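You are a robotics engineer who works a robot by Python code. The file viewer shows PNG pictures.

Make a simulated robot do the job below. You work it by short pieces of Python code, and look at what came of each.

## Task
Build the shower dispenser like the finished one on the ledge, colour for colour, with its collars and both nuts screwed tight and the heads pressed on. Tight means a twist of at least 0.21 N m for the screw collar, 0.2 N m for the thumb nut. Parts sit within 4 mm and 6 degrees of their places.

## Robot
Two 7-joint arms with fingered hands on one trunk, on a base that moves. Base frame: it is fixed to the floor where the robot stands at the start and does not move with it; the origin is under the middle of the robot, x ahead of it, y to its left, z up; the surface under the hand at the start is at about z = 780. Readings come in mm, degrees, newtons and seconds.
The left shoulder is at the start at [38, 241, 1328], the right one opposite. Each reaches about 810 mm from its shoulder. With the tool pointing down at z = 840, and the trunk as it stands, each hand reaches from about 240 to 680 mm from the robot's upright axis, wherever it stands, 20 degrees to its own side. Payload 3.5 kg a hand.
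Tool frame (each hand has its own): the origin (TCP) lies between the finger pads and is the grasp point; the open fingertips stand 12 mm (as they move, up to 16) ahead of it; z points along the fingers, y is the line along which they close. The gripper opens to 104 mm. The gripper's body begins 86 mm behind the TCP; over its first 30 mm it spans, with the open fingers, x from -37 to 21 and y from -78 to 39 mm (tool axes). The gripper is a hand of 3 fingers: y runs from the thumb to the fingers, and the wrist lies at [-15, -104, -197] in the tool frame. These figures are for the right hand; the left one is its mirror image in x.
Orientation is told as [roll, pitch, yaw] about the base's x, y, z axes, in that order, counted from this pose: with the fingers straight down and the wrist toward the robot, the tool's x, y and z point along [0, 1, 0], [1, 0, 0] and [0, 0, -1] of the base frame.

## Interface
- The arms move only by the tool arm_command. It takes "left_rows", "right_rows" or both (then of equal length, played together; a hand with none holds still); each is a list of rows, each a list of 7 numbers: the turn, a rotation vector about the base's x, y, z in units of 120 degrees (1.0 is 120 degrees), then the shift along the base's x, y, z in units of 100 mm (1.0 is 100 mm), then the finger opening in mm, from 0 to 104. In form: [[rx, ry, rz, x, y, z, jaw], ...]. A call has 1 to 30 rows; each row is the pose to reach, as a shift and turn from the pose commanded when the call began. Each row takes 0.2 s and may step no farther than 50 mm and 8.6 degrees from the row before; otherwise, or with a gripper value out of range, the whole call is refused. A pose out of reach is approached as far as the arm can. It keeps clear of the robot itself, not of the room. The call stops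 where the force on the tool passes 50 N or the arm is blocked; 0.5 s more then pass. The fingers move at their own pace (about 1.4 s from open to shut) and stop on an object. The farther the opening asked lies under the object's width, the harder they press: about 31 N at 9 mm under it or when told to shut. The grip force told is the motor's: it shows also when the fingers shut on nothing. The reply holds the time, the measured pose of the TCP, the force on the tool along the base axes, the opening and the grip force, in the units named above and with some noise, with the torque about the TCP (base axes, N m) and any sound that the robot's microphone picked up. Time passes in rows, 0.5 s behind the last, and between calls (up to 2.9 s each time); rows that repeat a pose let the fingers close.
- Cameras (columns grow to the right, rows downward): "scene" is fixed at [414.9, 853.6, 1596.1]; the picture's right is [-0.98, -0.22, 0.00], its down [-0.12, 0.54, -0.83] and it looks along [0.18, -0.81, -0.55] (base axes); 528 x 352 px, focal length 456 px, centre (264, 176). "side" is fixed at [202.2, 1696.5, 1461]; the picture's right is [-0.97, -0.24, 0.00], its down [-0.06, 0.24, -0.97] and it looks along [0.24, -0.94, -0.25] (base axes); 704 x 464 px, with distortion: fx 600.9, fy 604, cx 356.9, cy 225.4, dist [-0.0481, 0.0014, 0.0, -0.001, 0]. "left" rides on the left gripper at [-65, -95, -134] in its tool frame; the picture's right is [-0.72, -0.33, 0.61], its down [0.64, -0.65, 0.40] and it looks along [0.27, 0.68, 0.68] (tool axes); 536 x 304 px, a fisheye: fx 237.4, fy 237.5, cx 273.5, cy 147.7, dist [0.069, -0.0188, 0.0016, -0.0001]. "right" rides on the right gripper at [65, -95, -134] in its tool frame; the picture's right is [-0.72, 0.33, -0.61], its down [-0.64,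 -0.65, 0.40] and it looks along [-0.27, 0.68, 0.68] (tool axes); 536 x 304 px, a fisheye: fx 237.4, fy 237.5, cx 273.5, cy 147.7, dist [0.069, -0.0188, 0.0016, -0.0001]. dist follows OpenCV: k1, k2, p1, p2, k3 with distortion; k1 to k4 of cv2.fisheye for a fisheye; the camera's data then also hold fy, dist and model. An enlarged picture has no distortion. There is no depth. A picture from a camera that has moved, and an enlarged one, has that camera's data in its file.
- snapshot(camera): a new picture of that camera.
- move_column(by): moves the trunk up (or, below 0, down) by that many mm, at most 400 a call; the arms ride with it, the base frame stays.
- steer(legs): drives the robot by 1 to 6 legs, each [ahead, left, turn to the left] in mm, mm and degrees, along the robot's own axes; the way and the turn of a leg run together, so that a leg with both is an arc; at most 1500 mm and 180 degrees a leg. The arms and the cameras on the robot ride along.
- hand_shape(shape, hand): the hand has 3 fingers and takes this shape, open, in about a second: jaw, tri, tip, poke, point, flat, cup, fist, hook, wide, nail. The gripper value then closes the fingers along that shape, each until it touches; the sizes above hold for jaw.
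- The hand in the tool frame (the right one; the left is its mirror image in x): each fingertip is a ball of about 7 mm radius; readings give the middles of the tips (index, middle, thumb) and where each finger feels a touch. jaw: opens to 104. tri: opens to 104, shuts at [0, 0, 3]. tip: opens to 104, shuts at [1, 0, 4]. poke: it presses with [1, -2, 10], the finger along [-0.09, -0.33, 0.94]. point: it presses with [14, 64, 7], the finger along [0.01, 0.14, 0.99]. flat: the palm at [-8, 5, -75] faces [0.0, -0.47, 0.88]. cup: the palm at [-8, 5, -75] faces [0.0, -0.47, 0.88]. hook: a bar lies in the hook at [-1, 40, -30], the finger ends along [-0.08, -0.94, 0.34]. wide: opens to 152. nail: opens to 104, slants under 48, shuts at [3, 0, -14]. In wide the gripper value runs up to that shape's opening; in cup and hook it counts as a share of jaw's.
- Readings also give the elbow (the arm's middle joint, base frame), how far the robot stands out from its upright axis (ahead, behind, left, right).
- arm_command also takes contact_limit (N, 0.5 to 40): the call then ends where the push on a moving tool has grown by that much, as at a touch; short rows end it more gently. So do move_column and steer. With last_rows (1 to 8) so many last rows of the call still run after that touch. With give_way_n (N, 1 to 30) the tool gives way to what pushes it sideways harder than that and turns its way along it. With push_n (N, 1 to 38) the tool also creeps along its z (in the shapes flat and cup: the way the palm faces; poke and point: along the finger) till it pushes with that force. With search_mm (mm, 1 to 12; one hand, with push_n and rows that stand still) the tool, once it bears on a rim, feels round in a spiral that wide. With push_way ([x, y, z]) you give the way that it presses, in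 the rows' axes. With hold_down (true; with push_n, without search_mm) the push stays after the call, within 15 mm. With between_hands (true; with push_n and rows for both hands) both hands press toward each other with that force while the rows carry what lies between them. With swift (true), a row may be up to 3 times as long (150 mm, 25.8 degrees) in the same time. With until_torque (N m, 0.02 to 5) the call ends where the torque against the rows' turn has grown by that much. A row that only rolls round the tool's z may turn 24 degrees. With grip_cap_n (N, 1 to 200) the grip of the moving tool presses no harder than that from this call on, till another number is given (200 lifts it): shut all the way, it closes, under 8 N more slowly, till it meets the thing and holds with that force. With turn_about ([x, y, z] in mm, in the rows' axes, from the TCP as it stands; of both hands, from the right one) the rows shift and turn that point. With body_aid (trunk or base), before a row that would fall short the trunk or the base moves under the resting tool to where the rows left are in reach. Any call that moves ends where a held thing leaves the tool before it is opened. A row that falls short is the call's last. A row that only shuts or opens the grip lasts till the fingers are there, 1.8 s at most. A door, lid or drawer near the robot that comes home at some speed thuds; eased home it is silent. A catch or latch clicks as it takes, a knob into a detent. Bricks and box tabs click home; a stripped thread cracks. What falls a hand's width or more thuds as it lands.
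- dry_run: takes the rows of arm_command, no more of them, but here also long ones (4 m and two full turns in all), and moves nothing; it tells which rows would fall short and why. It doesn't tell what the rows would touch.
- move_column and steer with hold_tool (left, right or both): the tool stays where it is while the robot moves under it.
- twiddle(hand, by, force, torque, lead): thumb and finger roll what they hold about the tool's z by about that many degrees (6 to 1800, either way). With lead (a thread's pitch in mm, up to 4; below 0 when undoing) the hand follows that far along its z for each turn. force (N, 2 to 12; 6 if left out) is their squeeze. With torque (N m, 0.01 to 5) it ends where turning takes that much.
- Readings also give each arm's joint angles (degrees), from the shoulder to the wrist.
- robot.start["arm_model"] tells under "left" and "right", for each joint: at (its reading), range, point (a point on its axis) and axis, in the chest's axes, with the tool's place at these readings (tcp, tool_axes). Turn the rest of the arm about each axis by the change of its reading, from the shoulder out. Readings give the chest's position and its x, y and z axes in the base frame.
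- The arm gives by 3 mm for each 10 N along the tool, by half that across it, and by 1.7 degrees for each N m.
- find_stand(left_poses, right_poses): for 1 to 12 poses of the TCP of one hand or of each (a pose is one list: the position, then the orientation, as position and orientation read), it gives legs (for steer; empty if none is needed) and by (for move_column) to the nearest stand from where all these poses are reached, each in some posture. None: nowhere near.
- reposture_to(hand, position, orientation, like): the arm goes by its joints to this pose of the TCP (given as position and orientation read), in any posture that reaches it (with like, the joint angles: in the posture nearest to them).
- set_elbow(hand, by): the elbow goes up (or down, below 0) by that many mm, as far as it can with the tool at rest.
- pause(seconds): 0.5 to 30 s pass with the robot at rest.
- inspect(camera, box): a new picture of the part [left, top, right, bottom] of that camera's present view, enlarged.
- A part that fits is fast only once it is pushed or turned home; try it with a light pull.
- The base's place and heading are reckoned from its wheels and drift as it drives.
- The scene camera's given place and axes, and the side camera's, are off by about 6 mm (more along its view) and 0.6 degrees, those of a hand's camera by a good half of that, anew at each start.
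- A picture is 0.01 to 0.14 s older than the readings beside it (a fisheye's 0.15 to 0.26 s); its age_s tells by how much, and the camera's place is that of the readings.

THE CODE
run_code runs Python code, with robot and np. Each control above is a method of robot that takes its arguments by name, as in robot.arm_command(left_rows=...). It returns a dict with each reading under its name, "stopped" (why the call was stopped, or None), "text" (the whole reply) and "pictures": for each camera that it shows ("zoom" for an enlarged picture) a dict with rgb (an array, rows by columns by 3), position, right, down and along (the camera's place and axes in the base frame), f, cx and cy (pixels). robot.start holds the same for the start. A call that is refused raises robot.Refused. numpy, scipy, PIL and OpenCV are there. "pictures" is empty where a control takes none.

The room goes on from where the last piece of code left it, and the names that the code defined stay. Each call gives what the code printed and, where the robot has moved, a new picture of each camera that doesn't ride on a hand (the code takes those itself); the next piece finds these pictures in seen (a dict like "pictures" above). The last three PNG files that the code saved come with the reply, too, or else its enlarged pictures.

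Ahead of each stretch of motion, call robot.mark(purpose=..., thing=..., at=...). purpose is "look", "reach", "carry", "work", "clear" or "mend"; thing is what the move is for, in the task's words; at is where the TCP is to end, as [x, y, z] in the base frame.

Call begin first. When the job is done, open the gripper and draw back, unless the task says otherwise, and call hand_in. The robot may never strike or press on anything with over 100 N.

Request:
begin()

```text
The code runs in /workdir/runs/start0.
time: 0.0
left_position: [449.2, 145.2, 1098.7]
left_orientation: [0.0, 0.0, 0.0]
left_force: [0.3, -0.2, 0.6]
left_moment: [0.01, -0.01, -0.03]
left_finger_gap: 103.7
left_gripper_force: 0.0
left_shape: jaw
left_fingertips: [[-5.8, 58.4, 2.9], [10.2, 58.5, 4.0], [0.6, -59.1, 2.1]]
left_joint angles: [30.5, 3.8, -19.5, 125.0, 0.5, -115.0, 20.1]
left_elbow: [202.3, 251.9, 1075.7]
right_position: [490.8, -290.0, 1121.3]
right_orientation: [0.0, 0.1, -0.1]
right_force: [-0.2, -0.9, 0.3]
right_moment: [0.01, -0.01, 0.0]
right_finger_gap: 103.5
right_gripper_force: 0.1
right_shape: jaw
right_fingertips: [[5.5, 58.6, 3.3], [-11.2, 60.0, 4.1], [0.2, -58.6, 2.0]]
right_joint angles: [35.6, 29.5, -8.0, 116.6, 29.5, -105.2, 19.9]
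right_elbow: [205.7, -384.6, 1123.7]
trunk travel left (down, up): [-423.0, 331.0]
robot x, y, heading: [1.9, -2.9, 0.1]
stands out: [567.0, 240.0, 312.0, 455.0]
chest position: [18.0, 0.6, 1328.6]
chest axes: [[0.9987, 0.0, -0.0503], [0.0, 1.0, 0.0], [0.0503, 0.0, 0.9987]]
at 0 s; pictures: scene, side
```

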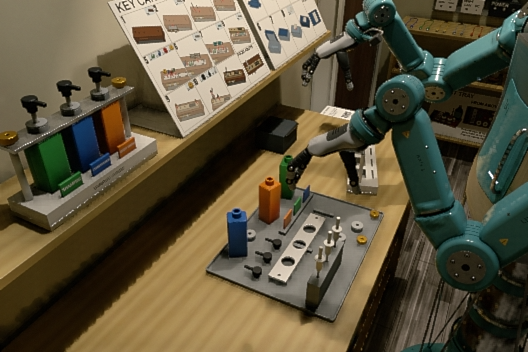

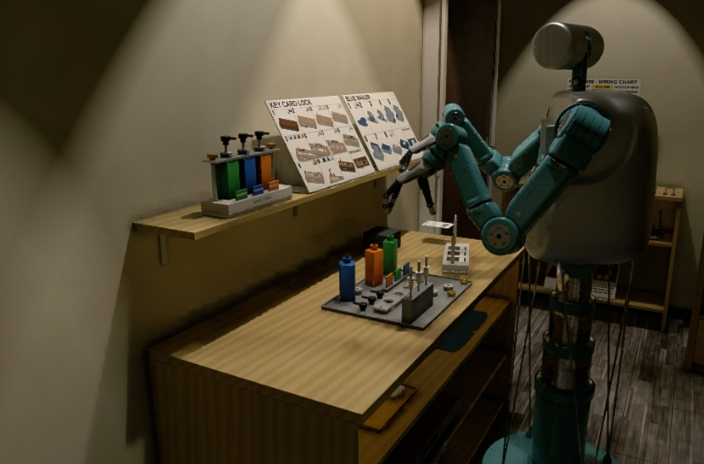

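```python
from PIL import Image
import cv2, os
print(robot.start.keys())
print(robot.start['arm_model'])
def save(p,name,scale=1):
    im=Image.fromarray(np.asarray(p['rgb']).astype(np.uint8))
    if scale!=1: im=im.resize((int(im.width*scale),int(im.height*scale)),Image.LANCZOS)
    im.save(name)
def insp(cam,box,name,scale=1):
    r=robot.inspect(camera=cam,box=box)
    p=r['pictures']['zoom']
    save(p,name,scale)
    print(name,p['rgb'].shape,{k:v for k,v in p.items() if k!='rgb'})
    return p
z1=insp('scene',[0,55,170,235],'a.png')
z2=insp('scene',[195,140,395,330],'b.png')
z3=insp('scene',[310,95,400,205],'c.png')
```

```text
dict_keys(['stopped', 'text', 'time', 'left_position', 'left_orientation', 'left_force', 'left_moment', 'left_finger_gap', 'left_gripper_force', 'left_shape', 'left_fingertips', 'left_joint angles', 'left_elbow', 'right_position', 'right_orientation', 'right_force', 'right_moment', 'right_finger_gap', 'right_gripper_force', 'right_shape', 'right_fingertips', 'right_joint angles', 'right_elbow', 'trunk travel left (down, up)', 'robot x, y, heading', 'stands out', 'chest position', 'chest axes', 'pictures', 'arm_model'])
{'left': {'at': [30.55, 3.81, -19.55, 125.03, 0.47, -114.96, 20.1], 'range': [[-66.0, 170.0], [-23.0, 147.0], [-147.0, 147.0], [2.0, 144.0], [-164.0, 164.0], [-115.0, 115.0], [-172.0, 172.0]], 'point': [[20.0, 173.5, 0.0], [20.0, 240.5, 0.0], [65.9, 246.5, -77.7], [196.6, 251.0, -246.0], [256.2, 219.3, -181.1], [328.6, 160.3, -16.5], [363.9, 160.3, -58.7]], 'axis': [[0.0, -1.0, 0.0], [0.8612, 0.0, 0.5082], [-0.5071, -0.0665, 0.8593], [-0.2563, -0.9403, -0.224], [-0.3827, 0.3115, -0.8697], [-0.2637, -0.9391, -0.2204], [-0.6412, -0.0001, 0.7674]], 'slides': [False, False, False, False, False, False, False], 'tcp': [442.9, 145.2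, -208.2], 'tool_axes': [[-0.0001, 1.0, 0.0], [0.9987, 0.0001, 0.0503], [0.0503, 0.0, -0.9987]]}, 'right': {'at': [35.57, 29.48, -8.01, 116.64, 29.5, -105.16, 19.91], 'range': [[-66.0, 170.0], [-23.0, 147.0], [-147.0, 147.0], [2.0, 144.0], [-164.0, 164.0], [-115.0, 115.0], [-172.0, 172.0]], 'point': [[20.0, -173.5, 0.0], [20.0, -240.5, 0.0], [65.8, -285.0, -64.1], [197.0, -385.4, -198.6], [268.0, -367.2, -140.4], [368.1, -304.9, 7.7], [403.3, -304.9, -34.5]], 'axis': [[0.0, -1.0, 0.0], [-0.8134, 0.0, -0.5817], [0.5064, -0.4921, -0.7081], [-0.1701, -0.8621, 0.4774], [0.5285, 0.3291, 0.7825], [0.2616, -0.9401, 0.2187], [0.6413, -0.0001, -0.7673]], 'slides': [False, False, False, False, False, False, False], 'tcp': [482.3, -289.8, -184.0], 'tool_axes': [[-0.0002, 1.0, -0.0003], [0.9987, 0.0003, 0.0504], [0.0504, -0.0003, -0.9987]]}}
a.png (352, 528, 3) {'position': array([ 414.9,  853.6, 1596.1]), 'right': array([-0.9751, -0.2218,  0.    ]), 'down': array([-0.1224,  0.5382, -0.8339]), 'along': array([ 0.1849, -0.8131, -0.552 ]), 'f': 891.6, 'cx': 516.3, 'cy': 236.6, 'age_s': 0.038}
b.png (352, 528, 3) {'position': array([ 414.9,  853.6, 1596.1]), 'right': array([-0.9751, -0.2218,  0.    ]), 'down': array([-0.1224,  0.5382, -0.8339]), 'along': array([ 0.1849, -0.8131, -0.552 ]), 'f': 844.6, 'cx': 206.6, 'cy': 66.7, 'age_s': 0.038}
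c.png (352, 528, 3) {'position': array([ 414.9,  853.6, 1596.1]), 'right': array([-0.9751, -0.2218,  0.    ]), 'down': array([-0.1224,  0.5382, -0.8339]), 'along': array([ 0.1849, -0.8131, -0.552 ]), 'f': 1458.9, 'cx': -27.2, 'cy': 259.2, 'age_s': 0.038}
at 0 s; pictures: a.png, b.png, c.png
```

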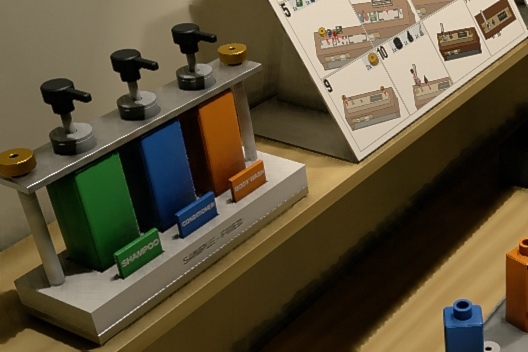

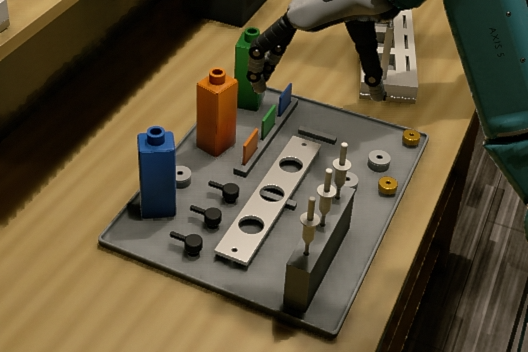

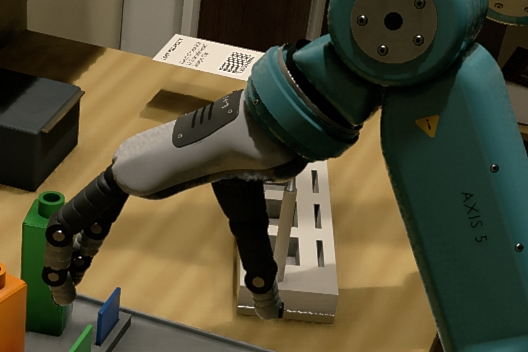

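```python
z4=insp('side',[190,120,310,225],'a.png')
z5=insp('side',[320,205,490,335],'b.png')
rl=robot.snapshot(camera='left')['pictures']['left']
rr=robot.snapshot(camera='right')['pictures']['right']
for p in (rl,rr): print({k:v for k,v in p.items() if k!='rgb'})
im=np.vstack([rl['rgb'],rr['rgb']]).astype(np.uint8)
Image.fromarray(im).resize((1072,1216),Image.LANCZOS).save('c.png')
```

```text
a.png (461, 704, 3) {'position': array([ 202.2, 1696.5, 1461. ]), 'right': array([-0.97 , -0.243,  0.   ]), 'down': array([-0.0607,  0.2422, -0.9683]), 'along': array([ 0.2353, -0.9393, -0.2497]), 'f': 2638.2, 'cx': 822.8, 'cy': 462.5, 'age_s': 0.043}
b.png (461, 704, 3) {'position': array([ 202.2, 1696.5, 1461. ]), 'right': array([-0.97 , -0.243,  0.   ]), 'down': array([-0.0607,  0.2422, -0.9683]), 'along': array([ 0.2353, -0.9393, -0.2497]), 'f': 2132.0, 'cx': 180.2, 'cy': 72.1, 'age_s': 0.043}
{'position': array([ 354.9,   80.6, 1232.6]), 'right': array([-0.3251, -0.7195, -0.6137]), 'down': array([-0.6526,  0.6404, -0.405 ]), 'along': array([ 0.6844,  0.2688, -0.6778]), 'f': 237.4, 'cx': 273.5, 'cy': 147.7, 'fy': 237.5, 'dist': array([ 0.069 , -0.0188,  0.0016, -0.0001]), 'model': 'fisheye', 'age_s': 0.172}
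{'position': array([ 395.4, -224.6, 1254.2]), 'right': array([ 0.3265, -0.7191,  0.6135]), 'down': array([-0.6525, -0.641 , -0.4039]), 'along': array([ 0.6838, -0.2685, -0.6786]), 'f': 237.4, 'cx': 273.5, 'cy': 147.7, 'fy': 237.5, 'dist': array([ 0.069 , -0.0188,  0.0016, -0.0001]), 'model': 'fisheye', 'age_s': 0.208}
at 0 s; pictures: a.png, b.png, c.png
```

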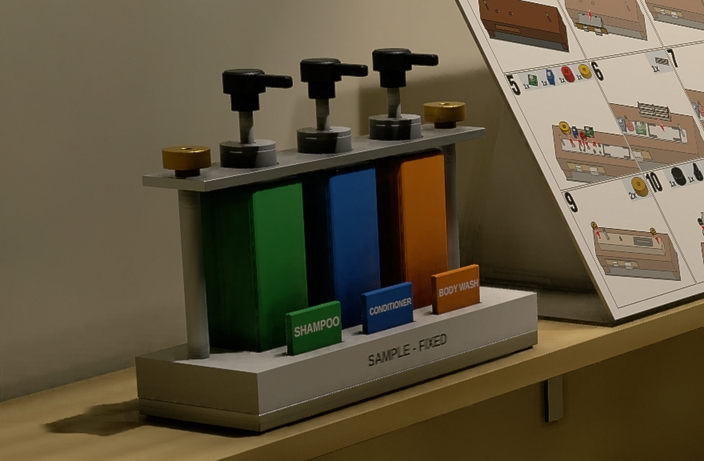

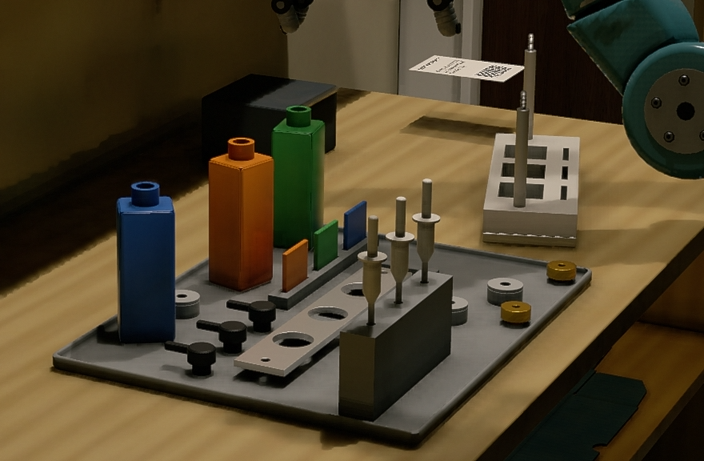

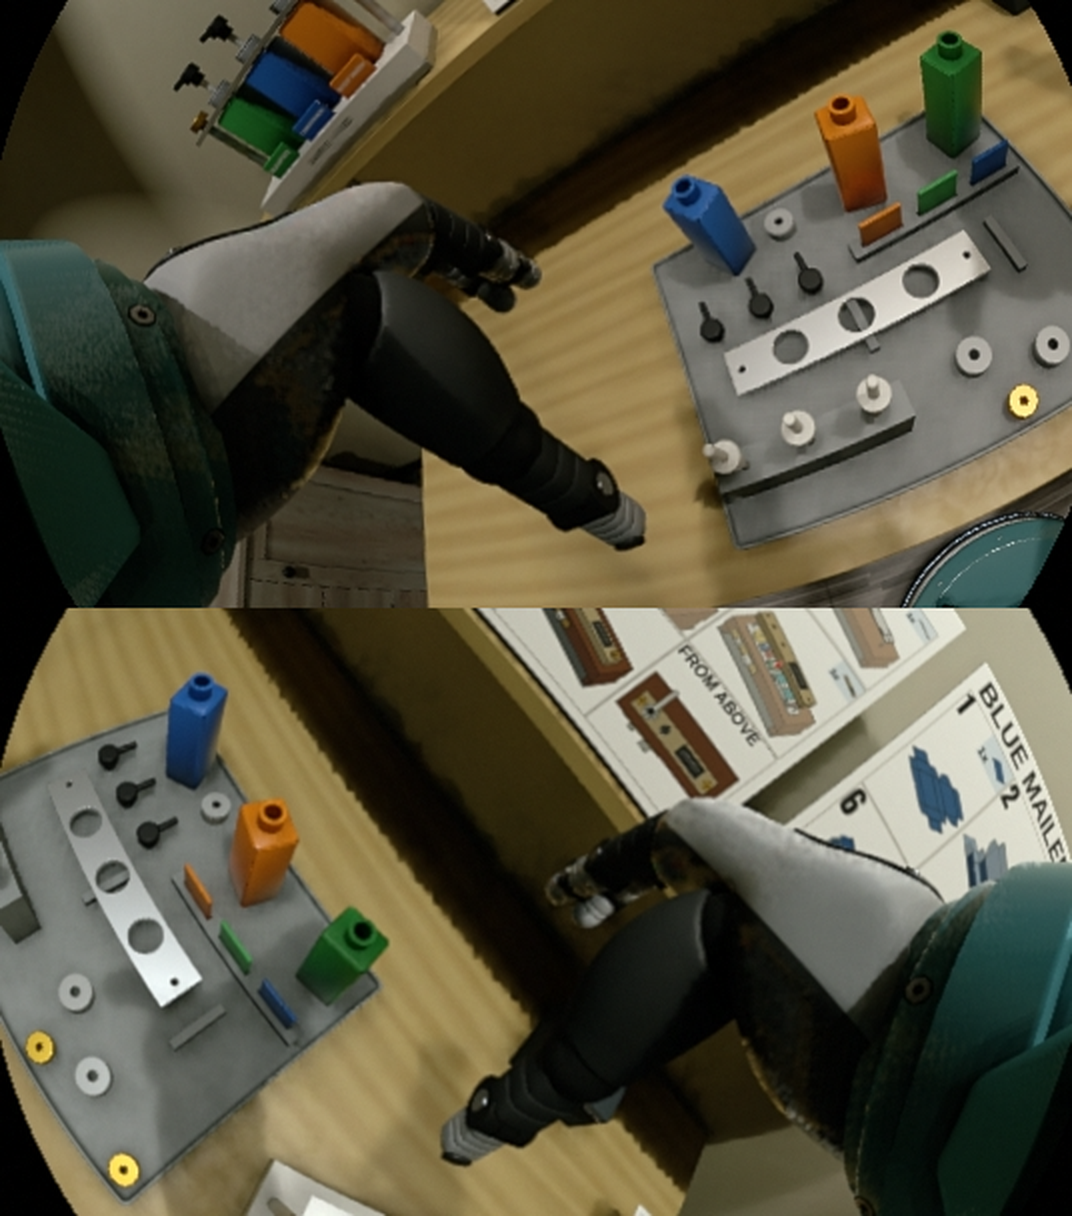

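```python
z=insp('side',[196,125,284,183],'a.png',1.5)
z=insp('side',[200,165,296,225],'b.png',1.5)
z=insp('scene',[0,60,140,155],'c.png',2)
```

```text
a.png (461, 704, 3) {'position': array([ 202.2, 1696.5, 1461. ]), 'right': array([-0.97 , -0.243,  0.   ]), 'down': array([-0.0607,  0.2422, -0.9683]), 'along': array([ 0.2353, -0.9393, -0.2497]), 'f': 4766.5, 'cx': 1281.9, 'cy': 795.3, 'age_s': 0.043}
b.png (461, 704, 3) {'position': array([ 202.2, 1696.5, 1461. ]), 'right': array([-0.97 , -0.243,  0.   ]), 'down': array([-0.0607,  0.2422, -0.9683]), 'along': array([ 0.2353, -0.9393, -0.2497]), 'f': 4386.0, 'cx': 1148.4, 'cy': 451.9, 'age_s': 0.043}
c.png (352, 528, 3) {'position': array([ 414.9,  853.6, 1596.1]), 'right': array([-0.9751, -0.2218,  0.    ]), 'down': array([-0.1224,  0.5382, -0.8339]), 'along': array([ 0.1849, -0.8131, -0.552 ]), 'f': 1689.3, 'cx': 978.2, 'cy': 429.8, 'age_s': 0.038}
at 0 s; pictures: a.png, b.png, c.png
```

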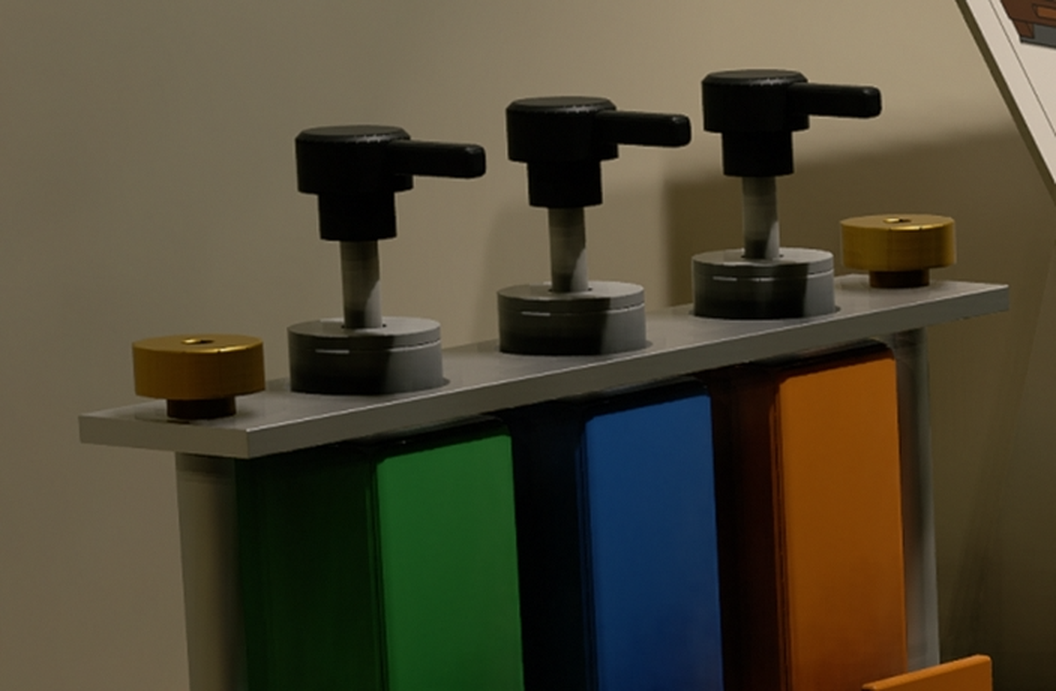

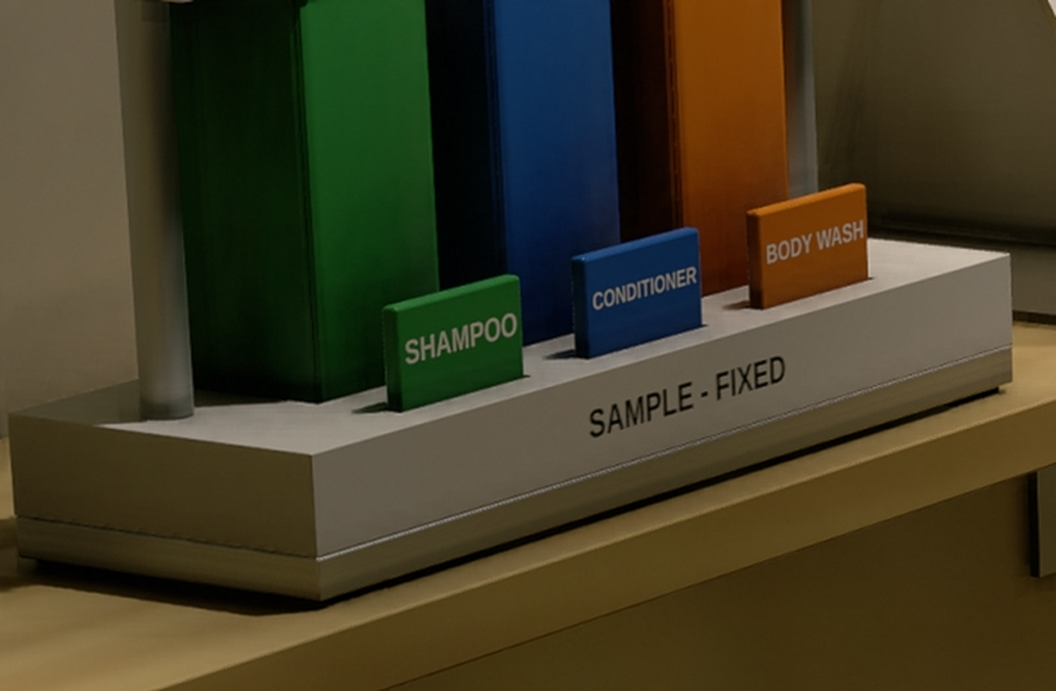

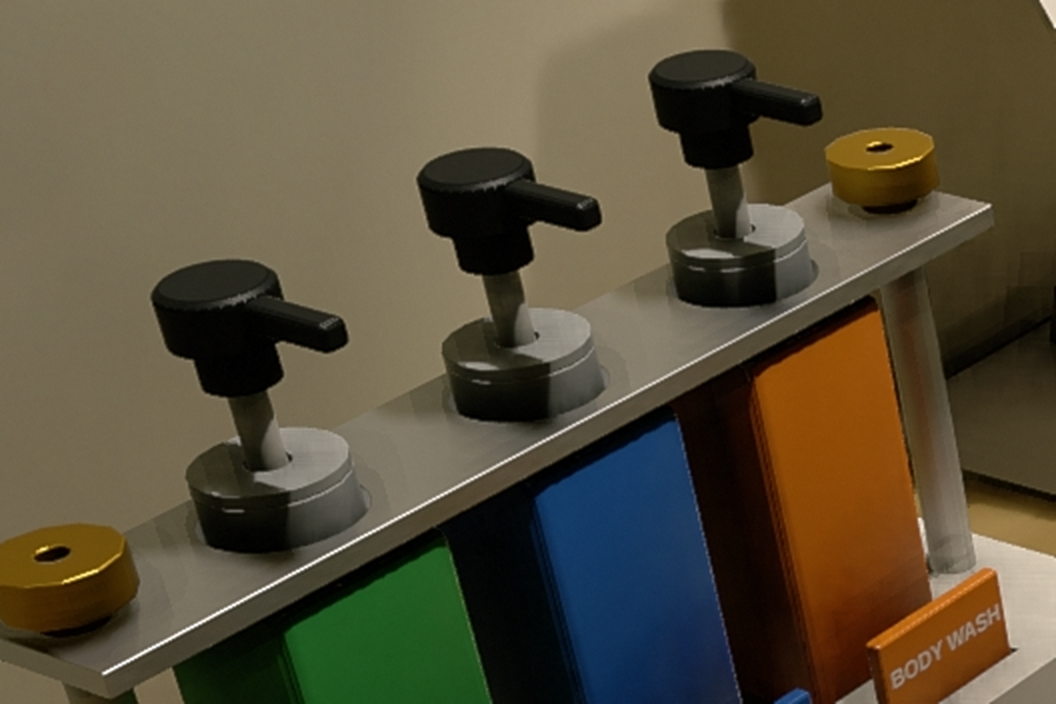

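```python
z=insp('side',[410,205,510,285],'a.png',1.5)
z=insp('side',[385,245,485,330],'b.png',1.5)
z=insp('side',[320,240,420,320],'c.png',1.5)
```

```text
a.png (461, 704, 3) {'position': array([ 202.2, 1696.5, 1461. ]), 'right': array([-0.97 , -0.243,  0.   ]), 'down': array([-0.0607,  0.2422, -0.9683]), 'along': array([ 0.2353, -0.9393, -0.2497]), 'f': 3463.4, 'cx': -244.4, 'cy': 117.6, 'age_s': 0.043}
b.png (461, 704, 3) {'position': array([ 202.2, 1696.5, 1461. ]), 'right': array([-0.97 , -0.243,  0.   ]), 'down': array([-0.0607,  0.2422, -0.9683]), 'along': array([ 0.2353, -0.9393, -0.2497]), 'f': 3255.5, 'cx': -72.7, 'cy': -105.6, 'age_s': 0.043}
c.png (461, 704, 3) {'position': array([ 202.2, 1696.5, 1461. ]), 'right': array([-0.97 , -0.243,  0.   ]), 'down': array([-0.0607,  0.2422, -0.9683]), 'along': array([ 0.2353, -0.9393, -0.2497]), 'f': 3470.7, 'cx': 275.7, 'cy': -84.1, 'age_s': 0.043}
at 0 s; pictures: a.png, b.png, c.png
```

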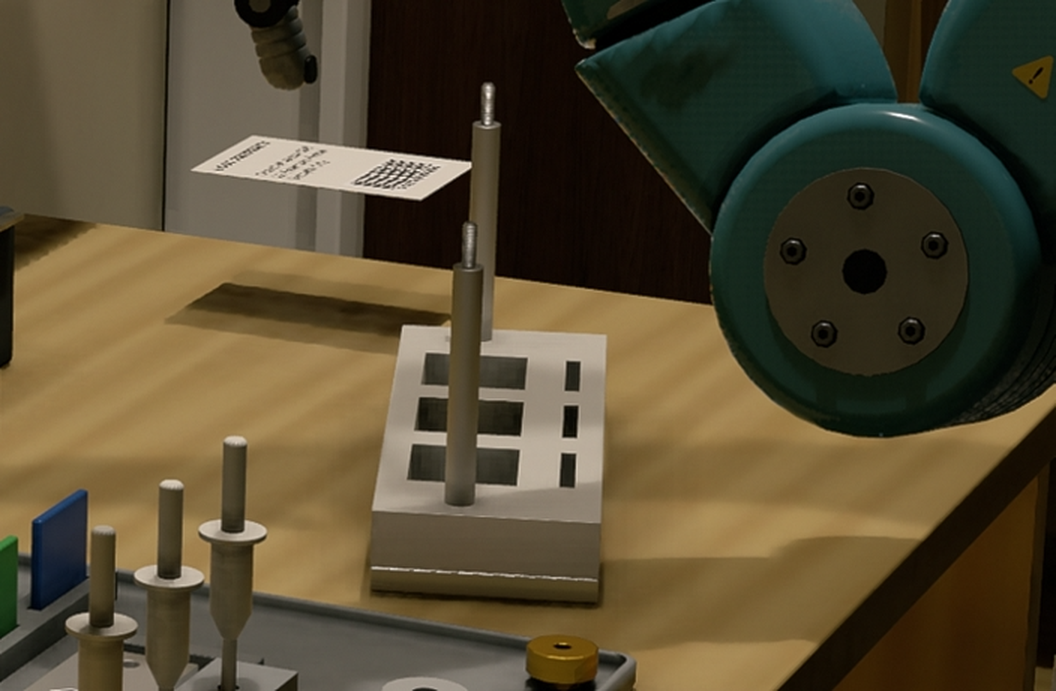

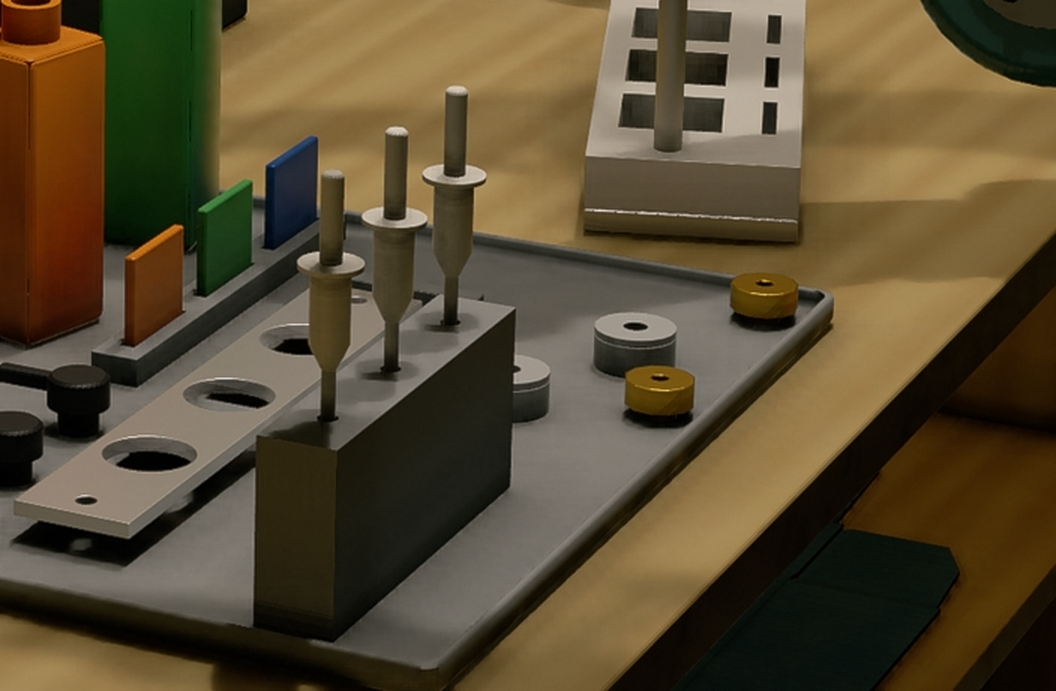

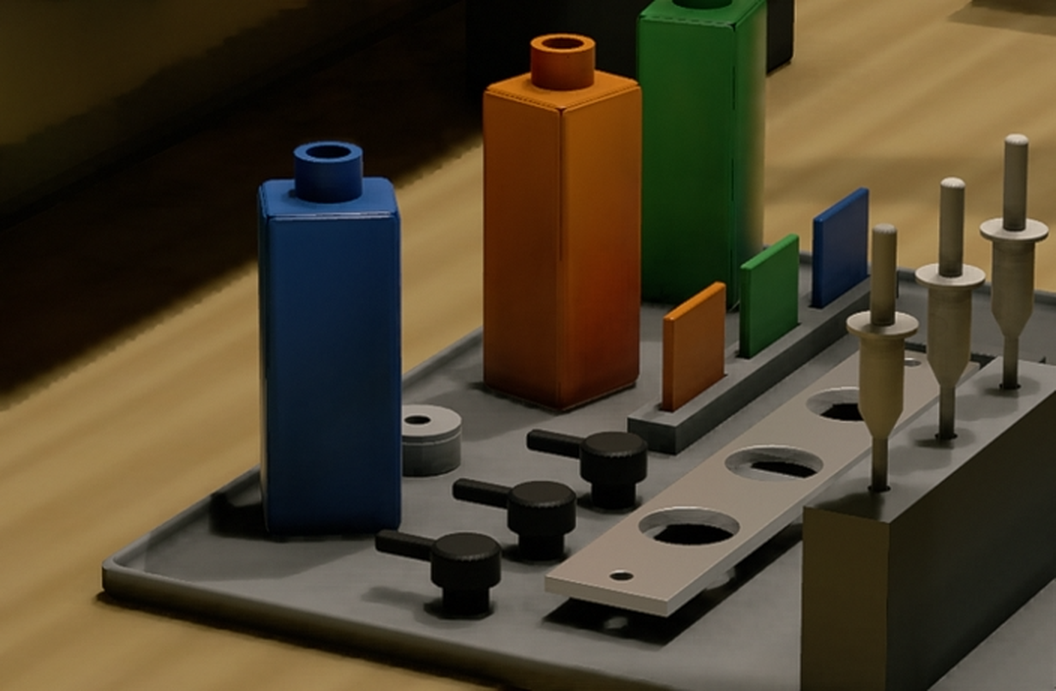

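```python
Z={}
Z['l1']=insp('left',[320,70,450,200],'a.png',2)
Z['l2']=insp('left',[400,5,536,140],'b.png',2)
Z['l3']=insp('left',[340,140,536,280],'c.png',2)
```

```text
a.png (536, 536, 3) {'position': array([ 354.9,   80.6, 1232.6]), 'right': array([-0.3251, -0.7195, -0.6137]), 'down': array([-0.6526,  0.6404, -0.405 ]), 'along': array([ 0.6844,  0.2688, -0.6778]), 'f': 749.5, 'cx': -148.4, 'cy': 319.1, 'age_s': 0.172}
b.png (536, 536, 3) {'position': array([ 354.9,   80.6, 1232.6]), 'right': array([-0.3251, -0.7195, -0.6137]), 'down': array([-0.6526,  0.6404, -0.405 ]), 'along': array([ 0.6844,  0.2688, -0.6778]), 'f': 254.1, 'cx': -9.2, 'cy': 544.8, 'age_s': 0.172}
c.png (536, 536, 3) {'position': array([ 354.9,   80.6, 1232.6]), 'right': array([-0.3251, -0.7195, -0.6137]), 'down': array([-0.6526,  0.6404, -0.405 ]), 'along': array([ 0.6844,  0.2688, -0.6778]), 'f': 244.1, 'cx': 12.2, 'cy': 12.2, 'age_s': 0.172}
at 0 s; pictures: a.png, b.png, c.png
```

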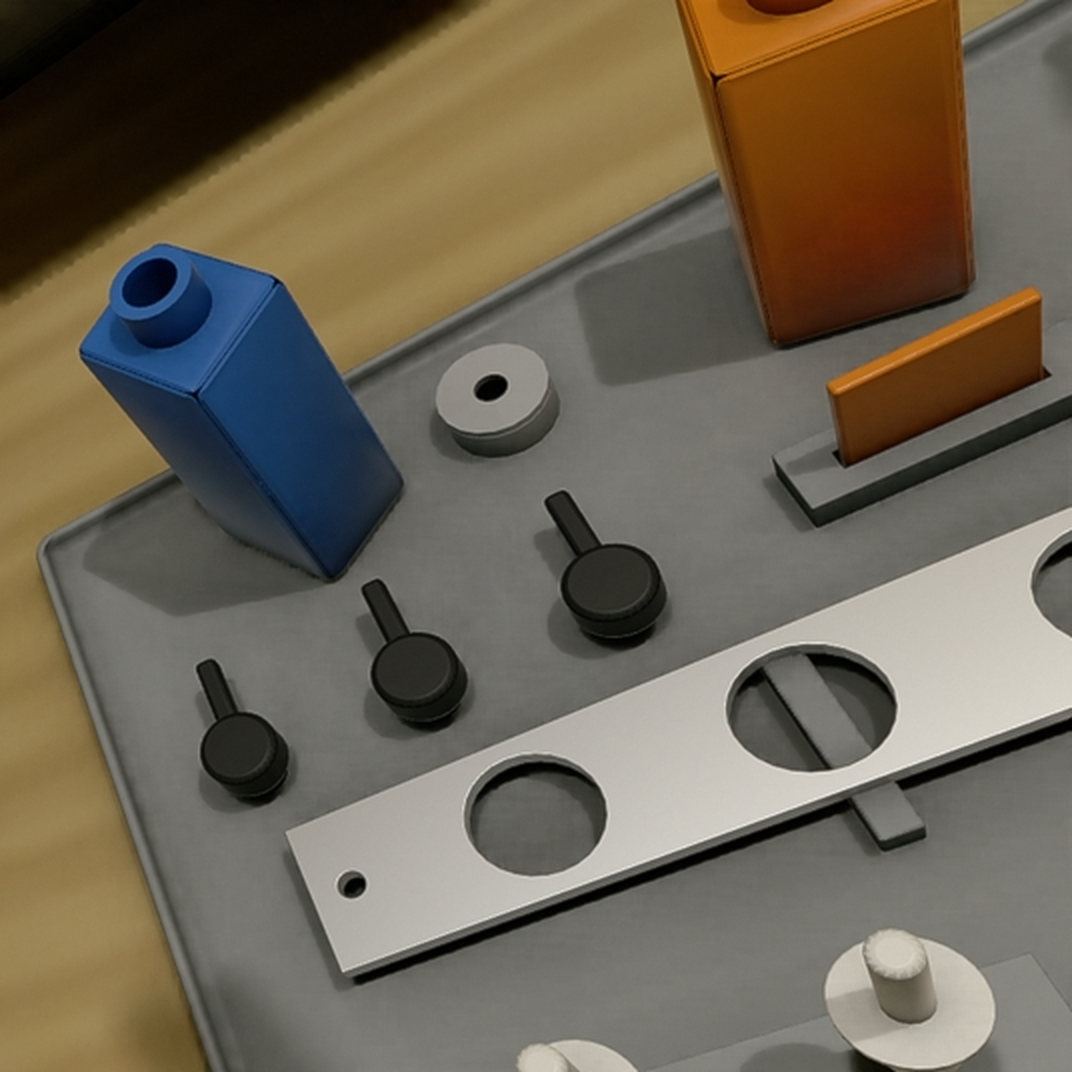

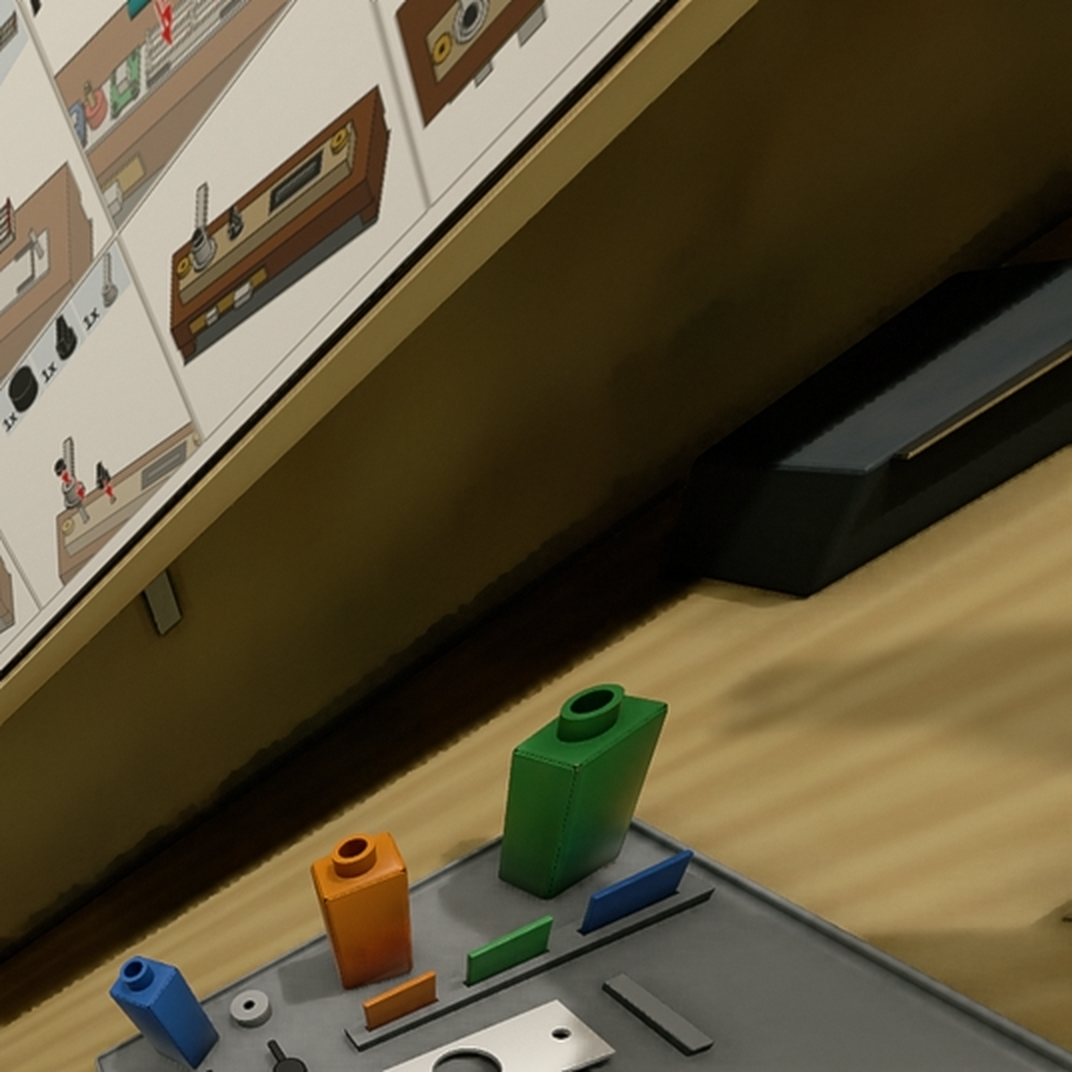

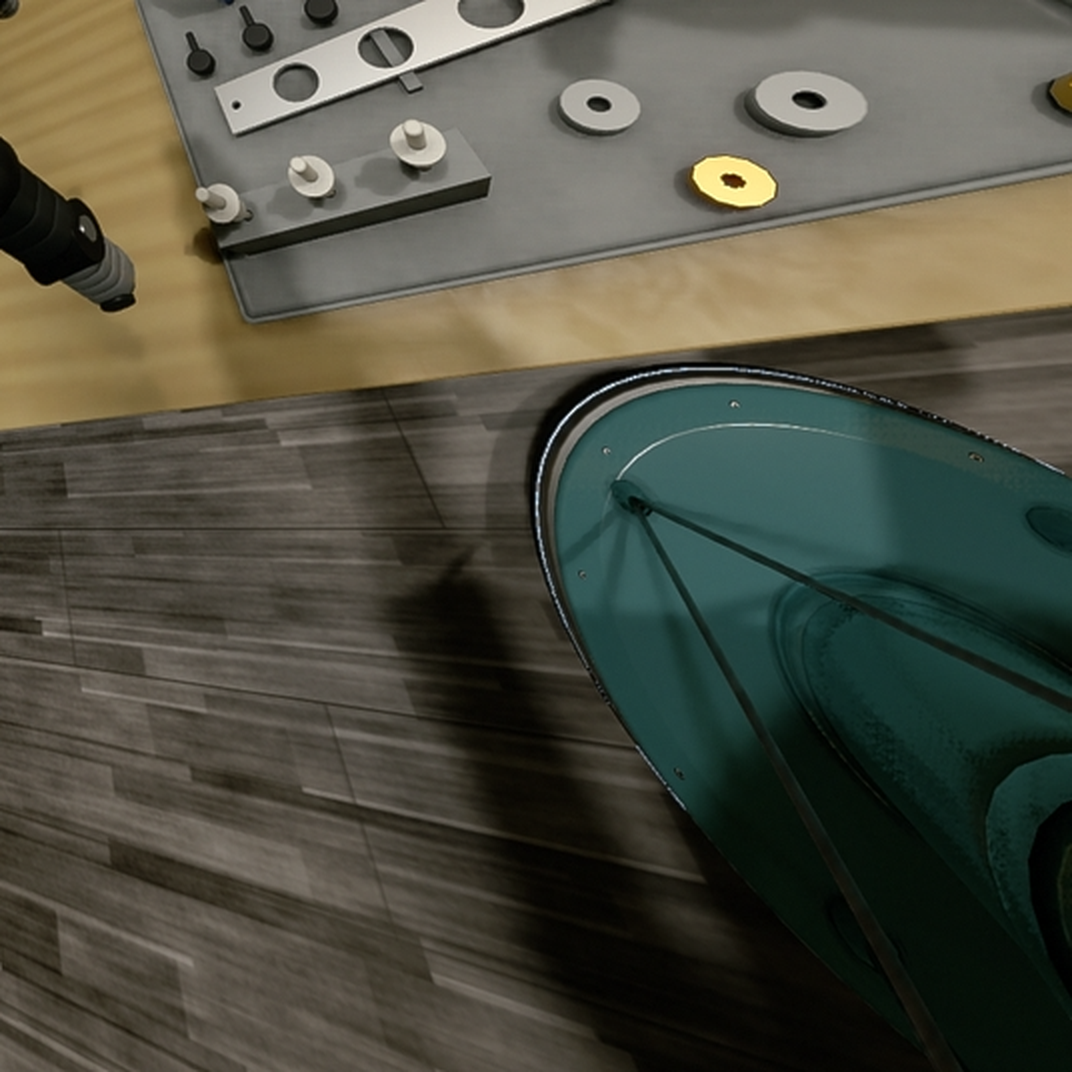

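```python
import pickle
from scipy.spatial.transform import Rotation as Rot
from scipy.optimize import least_squares
from PIL import ImageDraw
def camR(p): return np.array([p['right'],p['down'],p['along']],float)
def proj(p,X):
    X=np.asarray(X,float); c=(X-np.asarray(p['position']))@camR(p).T
    x=c[...,0]/c[...,2]; y=c[...,1]/c[...,2]
    if p.get('model')=='fisheye':
        rr=np.hypot(c[...,0],c[...,1]); th=np.arctan2(rr,c[...,2]); k=p['dist']
        td=th*(1+k[0]*th**2+k[1]*th**4+k[2]*th**6+k[3]*th**8)
        x=c[...,0]/np.maximum(rr,1e-9)*td; y=c[...,1]/np.maximum(rr,1e-9)*td
    elif 'dist' in p:
        k1,k2,p1,p2,k3=p['dist']; r2=x*x+y*y; s=1+k1*r2+k2*r2*r2+k3*r2**3
        x,y=x*s+2*p1*x*y+p2*(r2+2*x*x), y*s+p1*(r2+2*y*y)+2*p2*x*y
    return np.stack([p['f']*x+p['cx'],p.get('fy',p['f'])*y+p['cy']],-1)
def ray(p,u,v):
    x=(u-p['cx'])/p['f']; y=(v-p['cy'])/p.get('fy',p['f'])
    if p.get('model')=='fisheye':
        td=np.hypot(x,y); th=td; k=p['dist']
        for _ in range(20): th=td/(1+k[0]*th**2+k[1]*th**4+k[2]*th**6+k[3]*th**8)
        d=np.array([x/td*np.sin(th),y/td*np.sin(th),np.cos(th)])
    else: d=np.array([x,y,1.])
    d=d@camR(p); return d/np.linalg.norm(d)
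def onz(p,u,v,z):
    d=ray(p,u,v); o=np.asarray(p['position']); return o+d*(z-o[2])/d[2]
def tri(obs):
    A=np.zeros((3,3)); b=np.zeros(3)
    for p,u,v in obs:
        d=ray(p,u,v); M=np.eye(3)-np.outer(d,d); A+=M; b+=M@p['position']
    X=np.linalg.solve(A,b)
    res=[np.linalg.norm(np.cross(X-p['position'],ray(p,u,v))) for p,u,v in obs]
    return X,np.round(res,1)
def zoom(cam,box):
    return robot.inspect(camera=cam,box=[int(round(b)) for b in box])['pictures']['zoom']
def zoom_at(cam,X,half,base=None):
    if base is None: base=robot.snapshot(camera=cam)['pictures'][cam]
    u,v=proj(base,X); H,W=base['rgb'].shape[:2]
    return zoom(cam,[max(0,u-half),max(0,v-half),min(W,u+half),min(H,v+half)])
def ortho(ps,z,x0,x1,y0,y1,s=3,grid=20):
    # top view: up = +x, left = +y
    xs=x1-(np.arange(int((x1-x0)*s))+.5)/s; ys=y1-(np.arange(int((y1-y0)*s))+.5)/s
    Y,X=np.meshgrid(ys,xs); P=np.stack([X,Y,np.full_like(X,z)],-1)
    out=np.zeros(X.shape+(3,),np.uint8)
    for p in ps:
        uv=proj(p,P).astype(np.float32); H,W=p['rgb'].shape[:2]
        m=(uv[...,0]>=0)&(uv[...,0]<W-1)&(uv[...,1]>=0)&(uv[...,1]<H-1)&(((P-p['position'])@np.asarray(p['along']))>0)
        im=cv2.remap(np.asarray(p['rgb']).astype(np.uint8),uv[...,0],uv[...,1],cv2.INTER_CUBIC)
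        out[m]=im[m]
    I=Image.fromarray(out); d=ImageDraw.Draw(I,'RGBA')
    if grid:
        for x in range(int(np.ceil(x0/grid))*grid,int(x1)+1,grid):
            d.line([(0,(x1-x)*s),(I.width,(x1-x)*s)],fill=(0,255,255,60)); d.text((2,(x1-x)*s),str(x),fill=(255,255,0))
        for y in range(int(np.ceil(y0/grid))*grid,int(y1)+1,grid):
            d.line([((y1-y)*s,0),((y1-y)*s,I.height)],fill=(0,255,255,60)); d.text(((y1-y)*s+2,2),str(y),fill=(255,255,0))
    return I
S0={'left':rl,'right':rr,'scene':robot.start['pictures']['scene'],'side':robot.start['pictures']['side']}
def tiles(cam,x0,x1,y0,y1,size,step):
    out=[]; H,W=S0[cam]['rgb'].shape[:2]
    for u in range(x0,x1,step):
        for v in range(y0,y1,step):
            try: out.append(zoom(cam,[u,v,min(W,u+size),min(H,v+size)]))
            except Exception as e: print(e)
    return out
TL=tiles('left',320,520,5,270,70,50)
TR=tiles('right',0,190,25,290,70,50)
print(len(TL),len(TR))
ortho([rl]+TL,790,280,700,-250,200,2.4).save('a.png')
ortho([rr]+TR,790,280,700,-250,200,2.4).save('b.png')
```

```text
24 24
at 0 s; pictures: a.png, b.png
```

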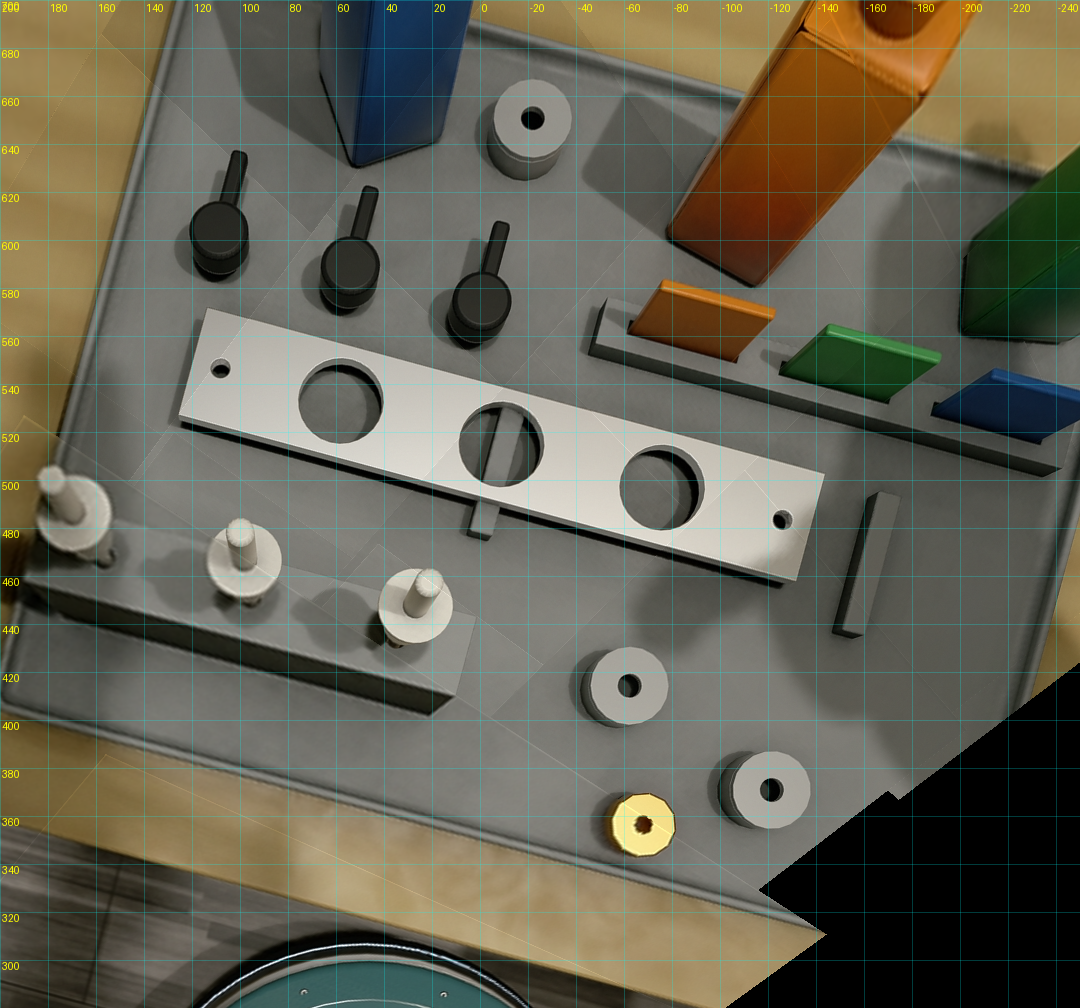

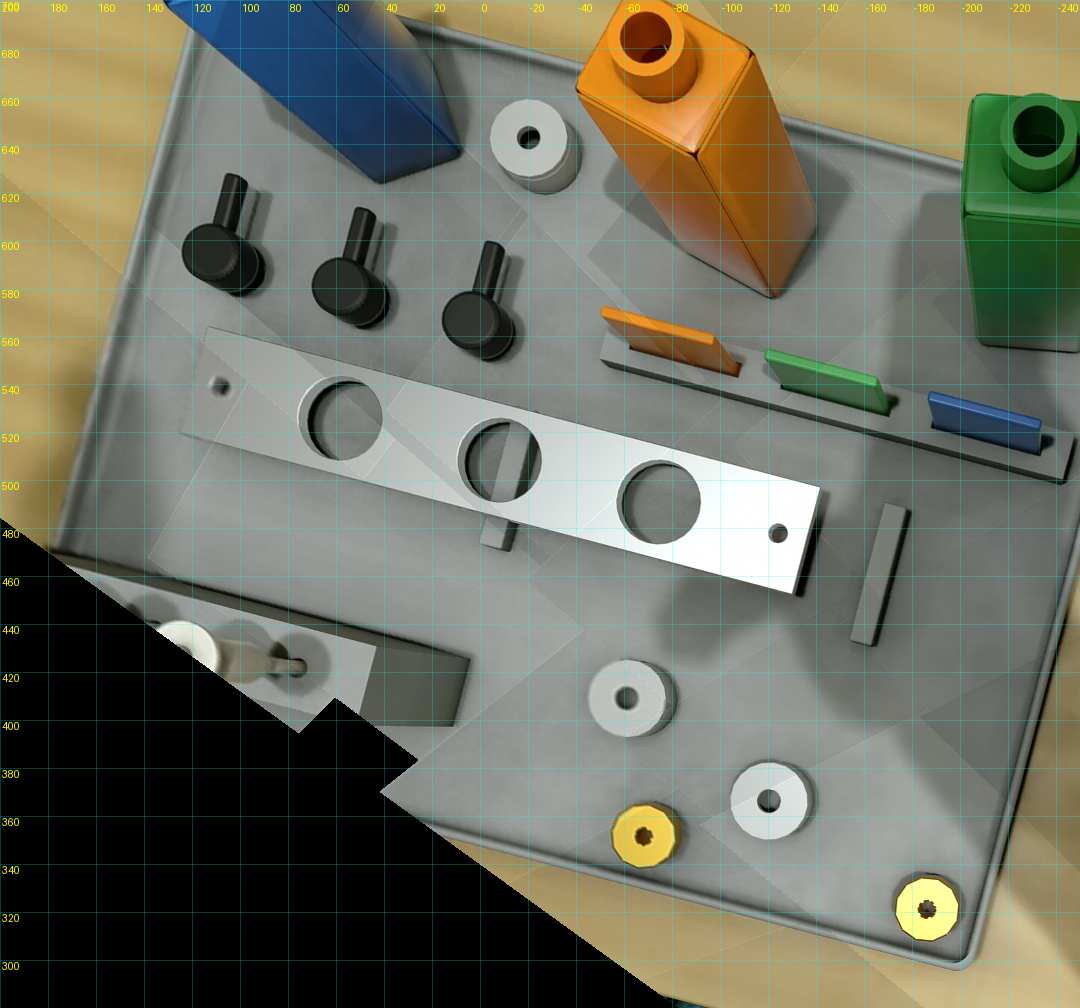

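```python
TS=tiles('scene',200,390,100,320,88,60)
TD=tiles('side',315,480,205,320,80,55)
ortho([S0['scene']]+TS,790,240,700,-560,200,1.5).save('a.png')
ortho([S0['side']]+TD,790,240,700,-560,200,1.5).save('b.png')
Z['sc_base']=insp('scene',[335,140,395,200],'c.png',2)
```

```text
c.png (352, 528, 3) {'position': array([ 414.9,  853.6, 1596.1]), 'right': array([-0.9751, -0.2218,  0.    ]), 'down': array([-0.1224,  0.5382, -0.8339]), 'along': array([ 0.1849, -0.8131, -0.552 ]), 'f': 2674.7, 'cx': -328.5, 'cy': 211.2, 'age_s': 0.038}
at 0 s; pictures: a.png, b.png, c.png
```

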